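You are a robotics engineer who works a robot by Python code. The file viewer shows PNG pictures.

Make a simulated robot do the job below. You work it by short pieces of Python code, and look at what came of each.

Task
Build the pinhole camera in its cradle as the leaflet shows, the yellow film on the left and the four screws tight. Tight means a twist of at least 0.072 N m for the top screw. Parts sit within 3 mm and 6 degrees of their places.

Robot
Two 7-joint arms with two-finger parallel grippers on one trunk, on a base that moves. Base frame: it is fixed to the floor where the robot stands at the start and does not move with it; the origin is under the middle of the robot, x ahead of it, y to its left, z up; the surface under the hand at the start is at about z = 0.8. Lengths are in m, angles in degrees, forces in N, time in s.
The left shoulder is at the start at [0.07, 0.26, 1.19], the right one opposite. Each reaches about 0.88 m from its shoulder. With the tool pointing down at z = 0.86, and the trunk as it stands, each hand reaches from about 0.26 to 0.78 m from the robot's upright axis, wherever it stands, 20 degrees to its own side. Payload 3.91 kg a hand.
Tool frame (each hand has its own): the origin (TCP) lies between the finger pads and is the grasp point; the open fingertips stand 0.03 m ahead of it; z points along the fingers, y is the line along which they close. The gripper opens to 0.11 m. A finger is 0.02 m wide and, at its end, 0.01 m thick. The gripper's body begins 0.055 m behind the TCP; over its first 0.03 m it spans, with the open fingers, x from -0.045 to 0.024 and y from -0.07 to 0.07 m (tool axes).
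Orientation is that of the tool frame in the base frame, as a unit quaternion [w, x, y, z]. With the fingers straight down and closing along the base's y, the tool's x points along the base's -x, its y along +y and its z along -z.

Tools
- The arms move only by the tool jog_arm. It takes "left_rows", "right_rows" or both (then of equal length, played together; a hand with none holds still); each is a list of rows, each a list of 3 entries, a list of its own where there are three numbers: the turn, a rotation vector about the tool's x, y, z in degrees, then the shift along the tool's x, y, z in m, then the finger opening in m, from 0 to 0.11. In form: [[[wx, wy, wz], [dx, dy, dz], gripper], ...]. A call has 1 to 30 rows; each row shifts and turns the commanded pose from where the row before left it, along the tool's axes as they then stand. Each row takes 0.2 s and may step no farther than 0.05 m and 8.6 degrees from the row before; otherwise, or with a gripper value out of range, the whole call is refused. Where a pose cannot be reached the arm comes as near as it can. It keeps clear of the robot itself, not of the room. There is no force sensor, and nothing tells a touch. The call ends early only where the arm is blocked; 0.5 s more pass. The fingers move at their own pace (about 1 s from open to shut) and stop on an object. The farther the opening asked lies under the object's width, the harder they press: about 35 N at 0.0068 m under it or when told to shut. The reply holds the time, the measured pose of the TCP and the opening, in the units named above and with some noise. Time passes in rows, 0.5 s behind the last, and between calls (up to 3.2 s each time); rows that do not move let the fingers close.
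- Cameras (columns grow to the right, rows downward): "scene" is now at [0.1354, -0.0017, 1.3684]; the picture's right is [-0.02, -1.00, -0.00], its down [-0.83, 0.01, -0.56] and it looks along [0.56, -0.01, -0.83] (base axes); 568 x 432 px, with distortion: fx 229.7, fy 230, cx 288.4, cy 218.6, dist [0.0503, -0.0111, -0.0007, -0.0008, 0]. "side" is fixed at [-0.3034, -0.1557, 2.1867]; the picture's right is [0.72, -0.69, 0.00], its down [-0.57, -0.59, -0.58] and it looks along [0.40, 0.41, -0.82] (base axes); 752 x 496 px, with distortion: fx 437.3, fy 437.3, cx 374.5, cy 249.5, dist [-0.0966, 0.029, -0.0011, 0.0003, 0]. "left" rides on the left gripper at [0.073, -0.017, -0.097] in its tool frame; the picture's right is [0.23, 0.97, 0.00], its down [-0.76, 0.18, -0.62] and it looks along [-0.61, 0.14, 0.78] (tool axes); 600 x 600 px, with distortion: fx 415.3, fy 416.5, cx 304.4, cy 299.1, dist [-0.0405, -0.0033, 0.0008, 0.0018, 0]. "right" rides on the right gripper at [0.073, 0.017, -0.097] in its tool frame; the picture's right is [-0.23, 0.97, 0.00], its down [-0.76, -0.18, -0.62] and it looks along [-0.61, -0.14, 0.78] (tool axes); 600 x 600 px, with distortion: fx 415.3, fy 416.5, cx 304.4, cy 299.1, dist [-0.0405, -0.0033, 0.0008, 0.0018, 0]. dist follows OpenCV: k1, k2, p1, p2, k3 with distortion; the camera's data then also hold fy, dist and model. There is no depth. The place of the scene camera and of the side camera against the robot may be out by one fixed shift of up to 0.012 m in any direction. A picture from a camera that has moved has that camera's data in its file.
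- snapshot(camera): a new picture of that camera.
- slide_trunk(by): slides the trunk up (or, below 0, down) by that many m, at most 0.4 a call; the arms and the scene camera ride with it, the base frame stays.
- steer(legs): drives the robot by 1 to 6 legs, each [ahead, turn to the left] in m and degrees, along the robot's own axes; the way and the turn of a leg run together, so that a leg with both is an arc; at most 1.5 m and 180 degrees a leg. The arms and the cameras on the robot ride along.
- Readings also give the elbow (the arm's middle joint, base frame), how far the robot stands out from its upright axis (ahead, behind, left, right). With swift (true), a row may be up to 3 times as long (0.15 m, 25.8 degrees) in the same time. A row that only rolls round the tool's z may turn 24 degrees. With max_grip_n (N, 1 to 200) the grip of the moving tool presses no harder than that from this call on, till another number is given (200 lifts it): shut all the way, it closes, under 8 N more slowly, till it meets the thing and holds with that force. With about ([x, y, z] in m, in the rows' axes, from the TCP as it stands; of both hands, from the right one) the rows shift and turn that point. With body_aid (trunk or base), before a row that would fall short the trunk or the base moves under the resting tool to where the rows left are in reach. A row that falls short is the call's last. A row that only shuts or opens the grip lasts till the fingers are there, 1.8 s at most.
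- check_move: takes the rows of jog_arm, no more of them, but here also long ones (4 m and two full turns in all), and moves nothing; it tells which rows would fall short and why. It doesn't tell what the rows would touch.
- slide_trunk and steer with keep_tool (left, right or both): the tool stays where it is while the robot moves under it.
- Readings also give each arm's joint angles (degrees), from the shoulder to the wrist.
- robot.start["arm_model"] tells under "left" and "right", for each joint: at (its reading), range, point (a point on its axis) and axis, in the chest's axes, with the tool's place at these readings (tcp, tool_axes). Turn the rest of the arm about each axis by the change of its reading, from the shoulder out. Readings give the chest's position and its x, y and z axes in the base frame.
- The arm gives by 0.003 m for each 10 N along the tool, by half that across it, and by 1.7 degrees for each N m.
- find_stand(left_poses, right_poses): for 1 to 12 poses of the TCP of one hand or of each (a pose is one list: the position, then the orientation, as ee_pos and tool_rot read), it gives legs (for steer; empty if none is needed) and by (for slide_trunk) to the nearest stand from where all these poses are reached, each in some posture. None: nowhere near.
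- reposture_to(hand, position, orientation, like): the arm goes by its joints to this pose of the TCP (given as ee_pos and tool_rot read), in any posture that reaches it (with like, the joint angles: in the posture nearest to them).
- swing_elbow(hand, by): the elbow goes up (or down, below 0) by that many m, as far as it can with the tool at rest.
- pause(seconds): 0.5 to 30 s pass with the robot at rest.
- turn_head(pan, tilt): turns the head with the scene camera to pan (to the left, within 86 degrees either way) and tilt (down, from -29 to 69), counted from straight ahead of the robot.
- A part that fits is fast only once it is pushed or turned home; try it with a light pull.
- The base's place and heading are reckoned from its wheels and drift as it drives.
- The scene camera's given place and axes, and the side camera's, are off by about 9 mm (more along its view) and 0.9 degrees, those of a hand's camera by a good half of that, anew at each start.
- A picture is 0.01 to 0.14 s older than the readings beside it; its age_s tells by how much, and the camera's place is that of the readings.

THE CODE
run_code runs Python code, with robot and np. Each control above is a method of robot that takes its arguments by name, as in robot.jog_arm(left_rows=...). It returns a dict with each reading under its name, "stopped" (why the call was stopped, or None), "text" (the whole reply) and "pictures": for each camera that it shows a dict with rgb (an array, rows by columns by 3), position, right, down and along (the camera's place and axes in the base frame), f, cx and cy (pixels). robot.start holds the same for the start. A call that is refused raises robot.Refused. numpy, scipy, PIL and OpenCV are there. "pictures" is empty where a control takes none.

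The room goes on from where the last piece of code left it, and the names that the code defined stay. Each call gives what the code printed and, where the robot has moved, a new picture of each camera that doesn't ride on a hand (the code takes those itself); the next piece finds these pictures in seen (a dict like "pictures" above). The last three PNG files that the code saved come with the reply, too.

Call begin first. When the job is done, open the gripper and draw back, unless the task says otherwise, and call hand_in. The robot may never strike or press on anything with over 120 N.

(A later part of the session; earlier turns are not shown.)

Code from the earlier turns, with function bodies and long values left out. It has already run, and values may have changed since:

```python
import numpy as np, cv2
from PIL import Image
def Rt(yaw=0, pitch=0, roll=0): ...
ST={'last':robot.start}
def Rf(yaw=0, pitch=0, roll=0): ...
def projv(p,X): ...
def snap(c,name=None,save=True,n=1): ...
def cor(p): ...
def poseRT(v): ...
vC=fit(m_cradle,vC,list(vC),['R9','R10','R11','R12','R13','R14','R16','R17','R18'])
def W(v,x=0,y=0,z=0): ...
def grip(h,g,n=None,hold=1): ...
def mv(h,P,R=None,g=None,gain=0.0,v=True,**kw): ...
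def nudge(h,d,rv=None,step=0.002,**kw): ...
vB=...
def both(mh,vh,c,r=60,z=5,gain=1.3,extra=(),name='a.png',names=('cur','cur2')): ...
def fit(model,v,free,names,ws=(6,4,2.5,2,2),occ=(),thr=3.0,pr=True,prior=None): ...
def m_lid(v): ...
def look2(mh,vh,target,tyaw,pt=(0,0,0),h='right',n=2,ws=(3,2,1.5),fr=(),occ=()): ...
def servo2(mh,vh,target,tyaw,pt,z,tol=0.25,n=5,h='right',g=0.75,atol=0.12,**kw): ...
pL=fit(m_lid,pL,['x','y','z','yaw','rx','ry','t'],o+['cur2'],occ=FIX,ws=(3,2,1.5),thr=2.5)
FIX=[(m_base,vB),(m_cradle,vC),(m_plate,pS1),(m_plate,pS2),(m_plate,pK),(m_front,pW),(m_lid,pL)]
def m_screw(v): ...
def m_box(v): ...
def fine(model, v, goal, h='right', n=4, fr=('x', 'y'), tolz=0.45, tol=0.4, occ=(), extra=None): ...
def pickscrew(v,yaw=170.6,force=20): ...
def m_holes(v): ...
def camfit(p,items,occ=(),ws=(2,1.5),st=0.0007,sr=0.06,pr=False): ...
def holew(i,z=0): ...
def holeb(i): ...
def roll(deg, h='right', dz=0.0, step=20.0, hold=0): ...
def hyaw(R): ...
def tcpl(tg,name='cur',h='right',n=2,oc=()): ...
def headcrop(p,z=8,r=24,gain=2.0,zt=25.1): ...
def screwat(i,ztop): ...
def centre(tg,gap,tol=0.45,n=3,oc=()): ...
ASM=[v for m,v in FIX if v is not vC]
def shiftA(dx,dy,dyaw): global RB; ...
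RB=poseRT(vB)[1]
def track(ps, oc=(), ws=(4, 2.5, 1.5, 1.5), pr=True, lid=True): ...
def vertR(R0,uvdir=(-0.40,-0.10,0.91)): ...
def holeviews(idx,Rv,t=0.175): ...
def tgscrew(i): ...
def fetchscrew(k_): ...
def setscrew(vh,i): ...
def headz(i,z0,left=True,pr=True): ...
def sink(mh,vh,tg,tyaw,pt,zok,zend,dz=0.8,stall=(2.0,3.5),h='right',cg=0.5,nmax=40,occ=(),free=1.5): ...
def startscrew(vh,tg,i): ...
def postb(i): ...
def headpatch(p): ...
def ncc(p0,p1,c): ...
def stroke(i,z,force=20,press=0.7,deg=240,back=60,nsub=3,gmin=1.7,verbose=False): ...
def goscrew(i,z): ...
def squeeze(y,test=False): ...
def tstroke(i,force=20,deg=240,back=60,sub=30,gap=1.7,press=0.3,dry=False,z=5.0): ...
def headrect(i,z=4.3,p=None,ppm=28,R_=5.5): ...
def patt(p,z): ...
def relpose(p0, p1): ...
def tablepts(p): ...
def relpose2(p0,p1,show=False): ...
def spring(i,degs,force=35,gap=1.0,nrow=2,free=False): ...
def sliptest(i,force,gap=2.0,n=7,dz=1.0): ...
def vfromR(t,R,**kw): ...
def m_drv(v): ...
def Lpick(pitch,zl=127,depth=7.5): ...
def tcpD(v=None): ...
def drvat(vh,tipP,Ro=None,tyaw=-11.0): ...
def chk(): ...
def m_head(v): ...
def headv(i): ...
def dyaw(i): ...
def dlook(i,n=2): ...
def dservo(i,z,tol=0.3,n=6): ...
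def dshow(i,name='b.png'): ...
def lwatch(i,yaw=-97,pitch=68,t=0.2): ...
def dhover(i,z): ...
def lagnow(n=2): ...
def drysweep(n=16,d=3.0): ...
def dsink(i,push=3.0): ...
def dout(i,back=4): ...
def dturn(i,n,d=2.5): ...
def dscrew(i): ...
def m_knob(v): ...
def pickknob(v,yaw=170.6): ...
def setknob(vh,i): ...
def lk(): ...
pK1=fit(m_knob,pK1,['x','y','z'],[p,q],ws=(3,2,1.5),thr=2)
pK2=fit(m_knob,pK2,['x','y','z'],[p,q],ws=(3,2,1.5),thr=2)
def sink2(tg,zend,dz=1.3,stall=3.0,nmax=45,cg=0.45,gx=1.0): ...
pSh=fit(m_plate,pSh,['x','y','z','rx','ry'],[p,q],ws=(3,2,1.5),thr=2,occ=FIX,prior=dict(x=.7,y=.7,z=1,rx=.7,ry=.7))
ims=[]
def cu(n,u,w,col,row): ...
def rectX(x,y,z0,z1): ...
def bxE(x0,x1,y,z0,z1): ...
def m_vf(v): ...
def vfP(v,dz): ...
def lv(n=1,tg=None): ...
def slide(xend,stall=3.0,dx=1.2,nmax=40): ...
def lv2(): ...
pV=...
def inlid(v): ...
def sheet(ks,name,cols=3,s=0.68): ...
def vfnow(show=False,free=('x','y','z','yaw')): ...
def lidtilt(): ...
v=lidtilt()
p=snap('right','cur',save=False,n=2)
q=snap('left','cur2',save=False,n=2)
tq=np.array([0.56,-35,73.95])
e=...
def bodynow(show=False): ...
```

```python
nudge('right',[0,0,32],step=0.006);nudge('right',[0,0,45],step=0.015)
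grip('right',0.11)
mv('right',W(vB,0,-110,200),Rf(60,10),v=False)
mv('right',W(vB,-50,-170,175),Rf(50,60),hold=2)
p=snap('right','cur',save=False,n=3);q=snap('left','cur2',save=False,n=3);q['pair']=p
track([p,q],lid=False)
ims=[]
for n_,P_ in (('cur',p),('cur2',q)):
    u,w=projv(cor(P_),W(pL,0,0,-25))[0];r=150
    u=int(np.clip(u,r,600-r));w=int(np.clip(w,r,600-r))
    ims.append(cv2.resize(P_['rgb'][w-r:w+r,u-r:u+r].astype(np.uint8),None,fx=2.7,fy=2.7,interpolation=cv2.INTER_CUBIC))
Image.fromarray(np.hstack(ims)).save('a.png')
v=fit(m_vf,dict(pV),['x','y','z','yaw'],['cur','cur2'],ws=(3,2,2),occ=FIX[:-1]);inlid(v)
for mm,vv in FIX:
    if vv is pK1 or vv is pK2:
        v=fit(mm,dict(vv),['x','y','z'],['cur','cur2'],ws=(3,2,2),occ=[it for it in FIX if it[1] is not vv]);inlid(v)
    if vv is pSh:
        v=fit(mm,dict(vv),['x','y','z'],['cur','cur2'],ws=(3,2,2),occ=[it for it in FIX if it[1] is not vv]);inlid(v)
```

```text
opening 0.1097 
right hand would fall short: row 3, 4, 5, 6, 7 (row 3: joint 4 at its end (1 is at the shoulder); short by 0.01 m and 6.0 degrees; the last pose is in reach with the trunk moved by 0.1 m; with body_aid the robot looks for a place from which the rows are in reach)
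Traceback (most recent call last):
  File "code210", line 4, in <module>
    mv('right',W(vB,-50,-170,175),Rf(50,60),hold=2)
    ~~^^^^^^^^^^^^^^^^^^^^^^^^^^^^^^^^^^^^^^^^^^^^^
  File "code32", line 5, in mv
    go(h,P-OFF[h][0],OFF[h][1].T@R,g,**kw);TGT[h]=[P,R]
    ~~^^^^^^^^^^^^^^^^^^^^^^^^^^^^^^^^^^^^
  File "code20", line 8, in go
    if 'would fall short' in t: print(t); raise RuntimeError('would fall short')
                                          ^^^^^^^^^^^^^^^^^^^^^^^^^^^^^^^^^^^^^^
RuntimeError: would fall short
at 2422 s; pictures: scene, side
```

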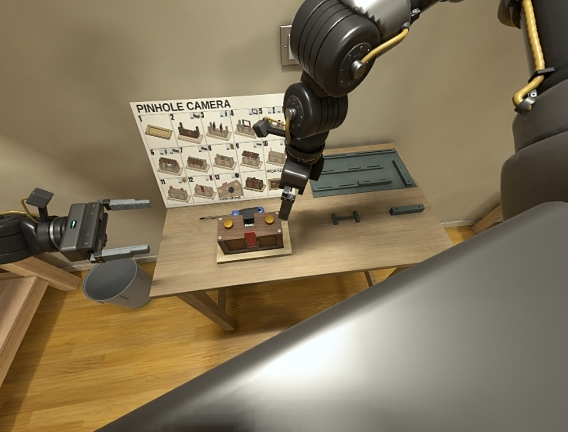

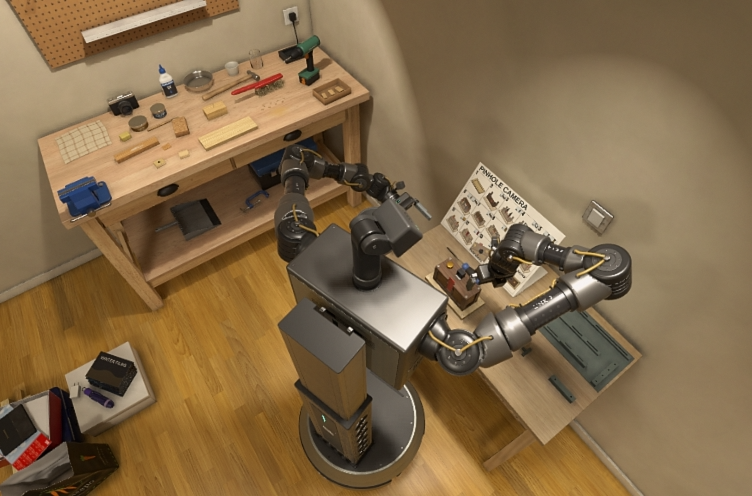

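```python
mv('right',W(vB,20,-140,185),Rf(90,45),v=False)
mv('right',W(vB,20,-165,160),Rf(90,68),hold=2)
for P_,R_ in ((W(vB,-110,170,140),Rf(-58,76)),(W(vB,-80,190,145),Rf(-70,76))):
    try: mv('left',P_,R_,hold=2);break
    except RuntimeError as ex: print(ex)
p=snap('right','cur',save=False,n=3);q=snap('left','cur2',save=False,n=3);q['pair']=p
track([p,q],lid=False)
ims=[]
for n_,P_ in (('cur',p),('cur2',q)):
    u,w=projv(cor(P_),W(pL,0,0,-25))[0];r=150
    u=int(np.clip(u,r,600-r));w=int(np.clip(w,r,600-r))
    ims.append(cv2.resize(np.clip(P_['rgb'][w-r:w+r,u-r:u+r],0,255).astype(np.uint8),None,fx=2.7,fy=2.7,interpolation=cv2.INTER_CUBIC))
Image.fromarray(np.hstack(ims)).save('a.png')
v=fit(m_vf,dict(pV),['x','y','z','yaw'],['cur','cur2'],ws=(3,2,2),occ=FIX[:-1]);inlid(v)
for mm,vv in FIX:
    if vv is pK1 or vv is pK2 or vv is pSh:
        v=fit(mm,dict(vv),['x','y','z'],['cur','cur2'],ws=(3,2,2),occ=[it for it in FIX if it[1] is not vv]);inlid(v)
```

```text
right tgt [452.   35.6 983.6] err [ 0.2 -1.   0.5] [-0.11 -0.06 -0.31] open 0.1097
left tgt [377.6 387.2 963.6] err [0.5 0.2 1.8] [0.07 0.24 0.15] open 0.1098
track [ 0.06  0.03 -0.04  0.    0.   -0.  ] body in cradle [-0.52  0.45] 0.10 | lid on body [ 0.55 -0.36] -0.08 md 0.24
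x=467.06(0.06) y=199.40(0.15) z=930.51(0.09) yaw=-8.30(0.38) | n 280 med 0.25
in lid [ 7.95 -0.56 32.97] yaw 1.1 rx,ry 0 0
x=473.77(0.14) y=253.33(0.19) z=910.73(0.14) | n 89 med 0.21
Traceback (most recent call last):
  File "code211", line 17, in <module>
    v=fit(mm,dict(vv),['x','y','z'],['cur','cur2'],ws=(3,2,2),occ=[it for it in FIX if it[1] is not vv]);inlid(v)
                                                                                                         ~~~~~^^^
  File "code198", line 7, in inlid
    print('in lid',np.round(e,2),'yaw',round(v['yaw']-pL['yaw'],2),'rx,ry',round(v['rx'],2),round(v['ry'],2));return e
                                                                                 ~^^^^^^
KeyError: 'rx'
at 2426 s; pictures: scene, side, a.png
```

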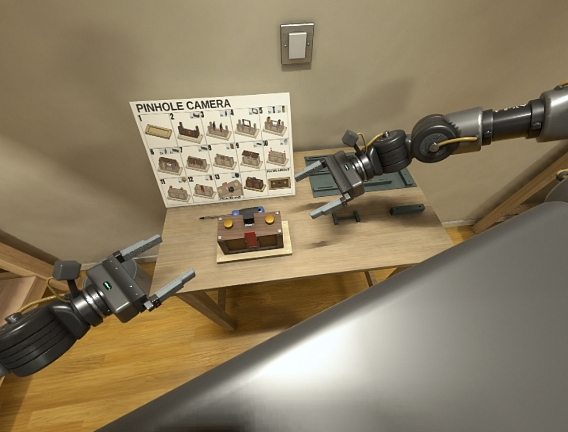

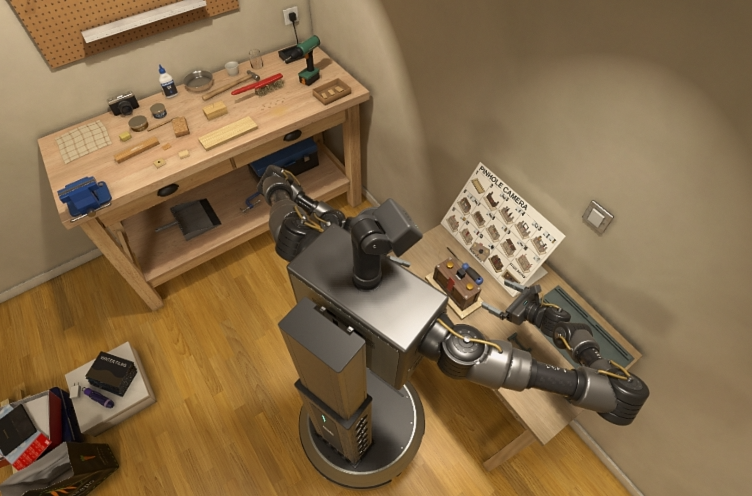

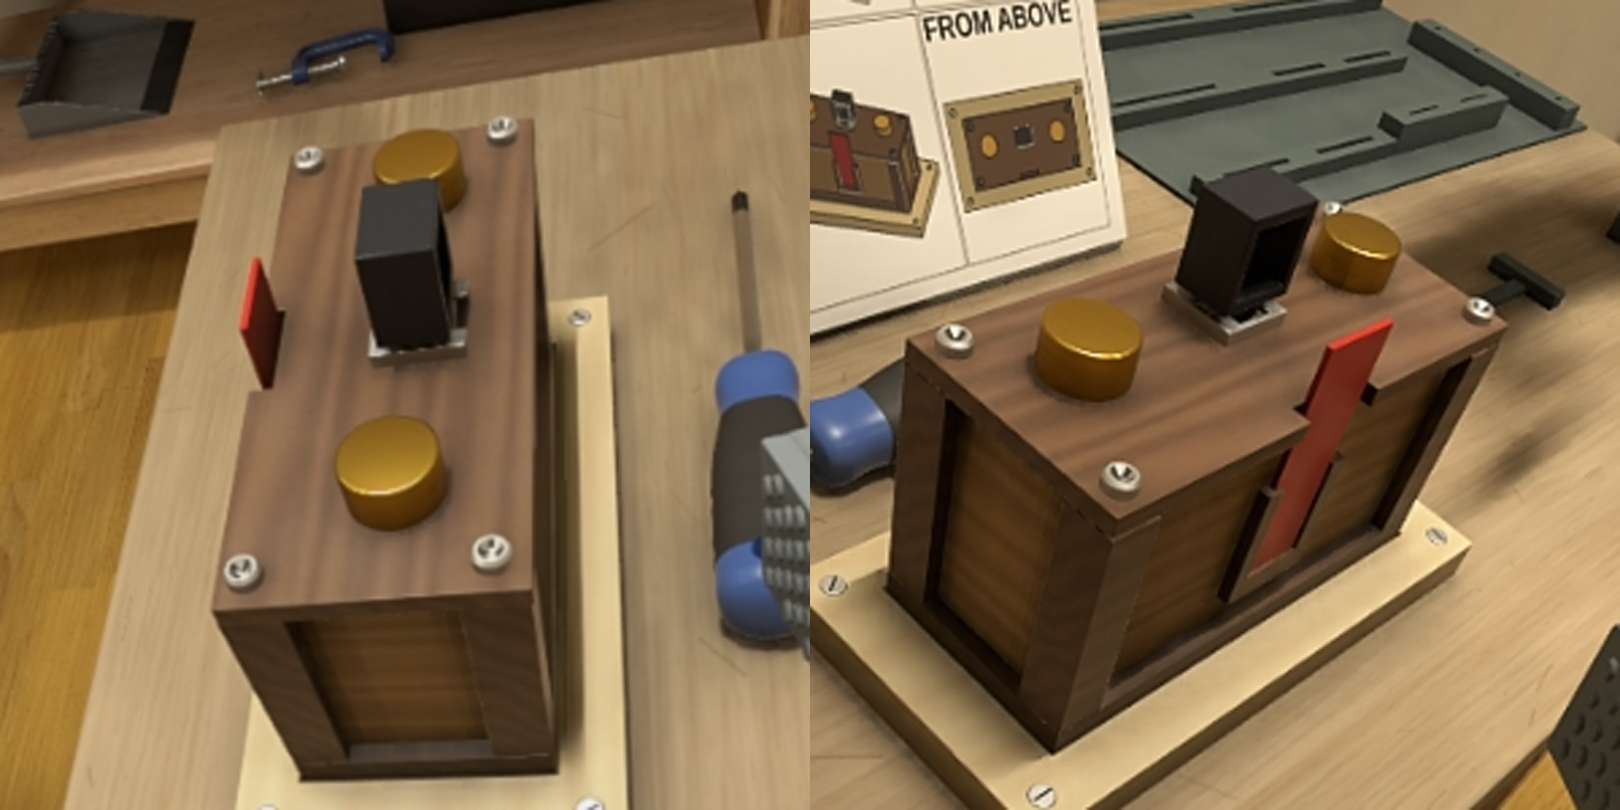

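```python
for mm,vv in FIX:
    if vv is pK1 or vv is pK2 or vv is pSh:
        v=fit(mm,dict(vv),['x','y','z'],['cur','cur2'],ws=(3,2,2),occ=[it for it in FIX if it[1] is not vv]);v.setdefault('rx',0);v.setdefault('ry',0);inlid(v)
mv('left',W(vB,-60,260,220),Rf(-60,65),0.11,hold=1)
mv('right',[0.50,-0.10,1.06],Rf(70,50),0.11,hold=1)
s=robot.snapshot(camera='side')['pictures']['side']['rgb'];s0=robot.start['pictures']['side']['rgb']
Image.fromarray(cv2.resize(np.vstack([s0,s]).astype(np.uint8),None,fx=1.6,fy=1.6,interpolation=cv2.INTER_CUBIC)).save('a.png')
print(ST['last']['left_opening'],ST['last']['right_opening'])
```

```text
x=473.77(0.14) y=253.33(0.19) z=910.73(0.14) | n 89 med 0.21
in lid [ 5.75 53.74 13.17] yaw 0.46 rx,ry 0 0
x=455.62(0.12) y=148.28(0.17) z=910.90(0.15) | n 103 med 0.19
in lid [  4.98 -52.86  13.38] yaw 0.47 rx,ry 0 0
x=427.89(0.09) y=205.60(0.34) z=915.73(0.20) | n 131 med 0.20
in lid [-31.72  -0.84  18.23] yaw -0.01 rx,ry -0.12 -0.79
left tgt [ 441.7  468.  1043.6] err [ 0.4 -0.9  0.5] [0.02 0.07 0.16] open 0.1098
right tgt [ 500. -100. 1060.] err [ 0.9 -0.4 -1.1] [ 0.33 -0.09 -0.22] open 0.1097
0.1098 0.1097
at 2431 s; pictures: scene, side, a.png
```

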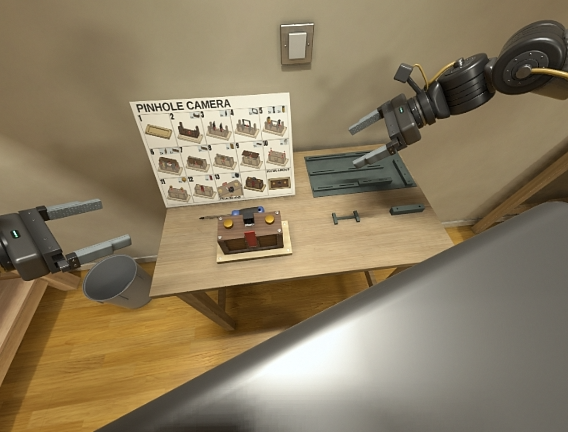

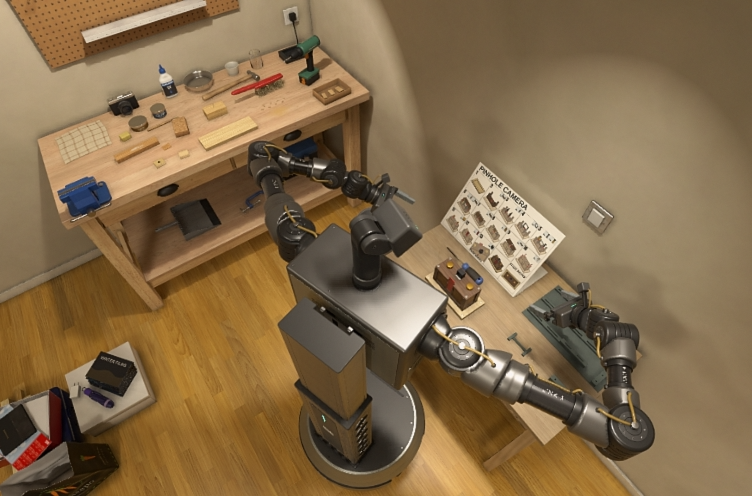

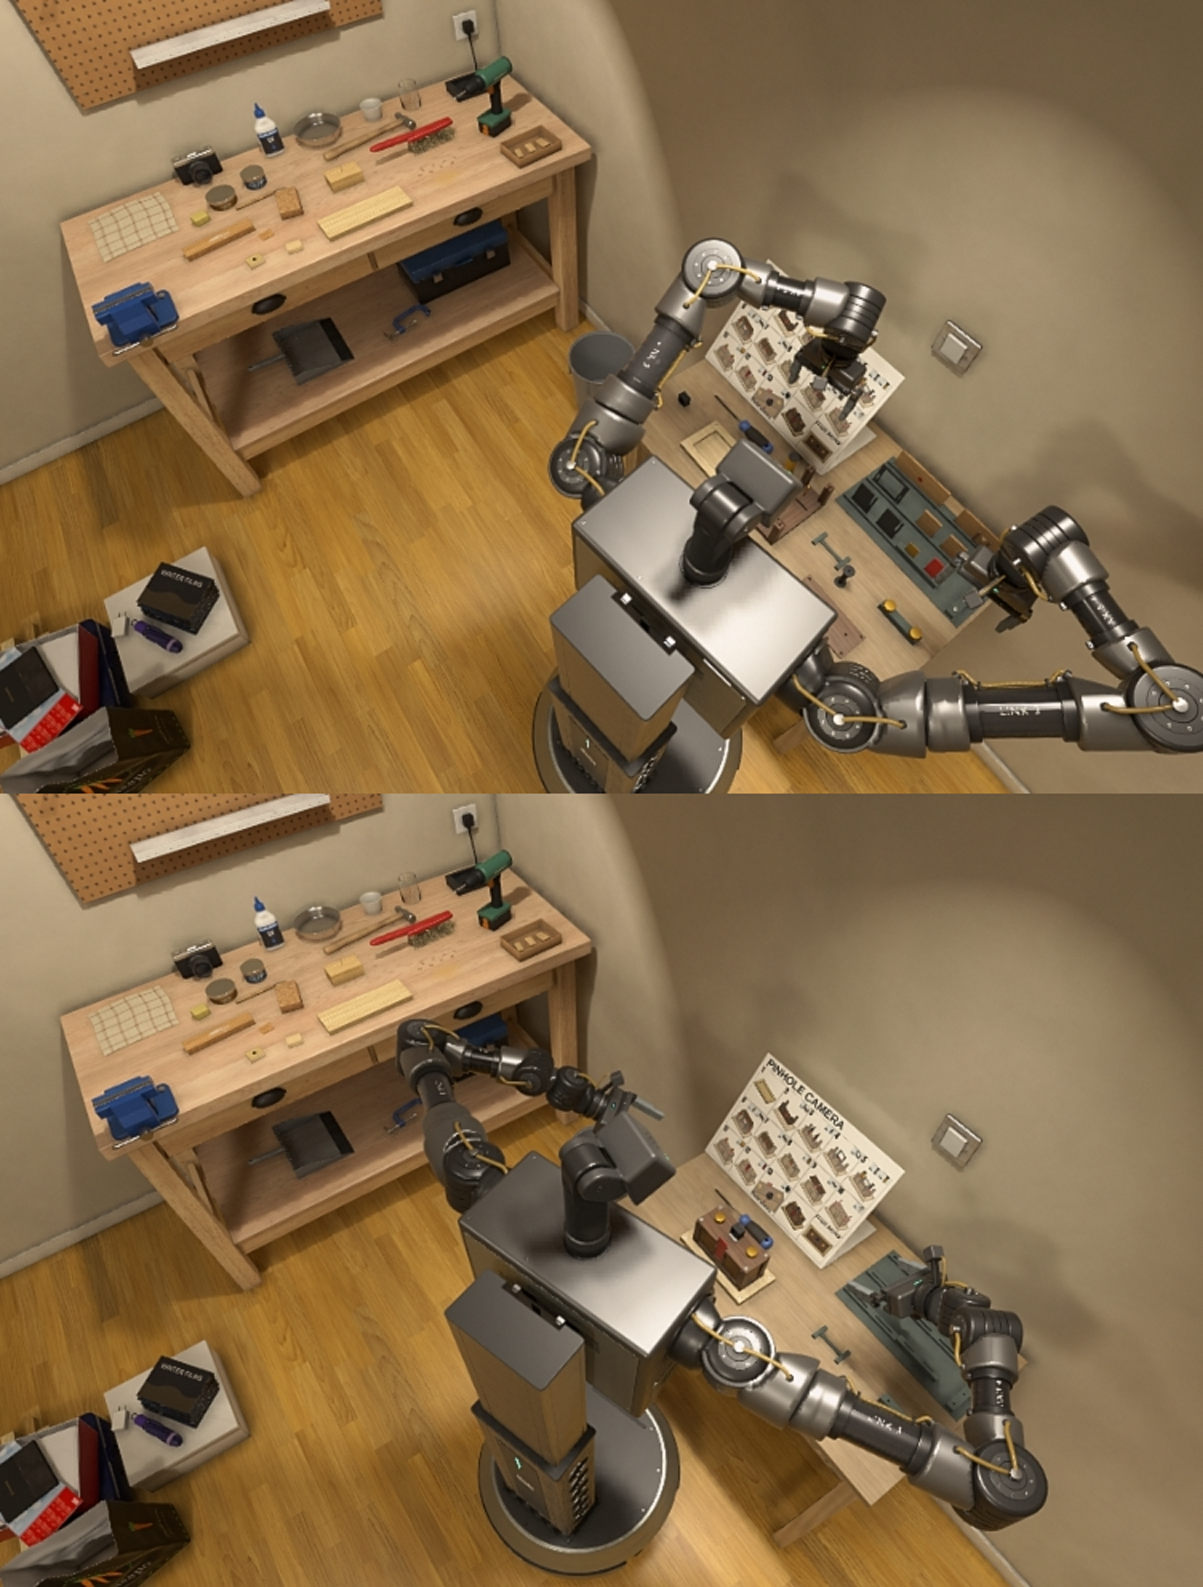

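Request:
hand_in()

```text
Handed in.
```

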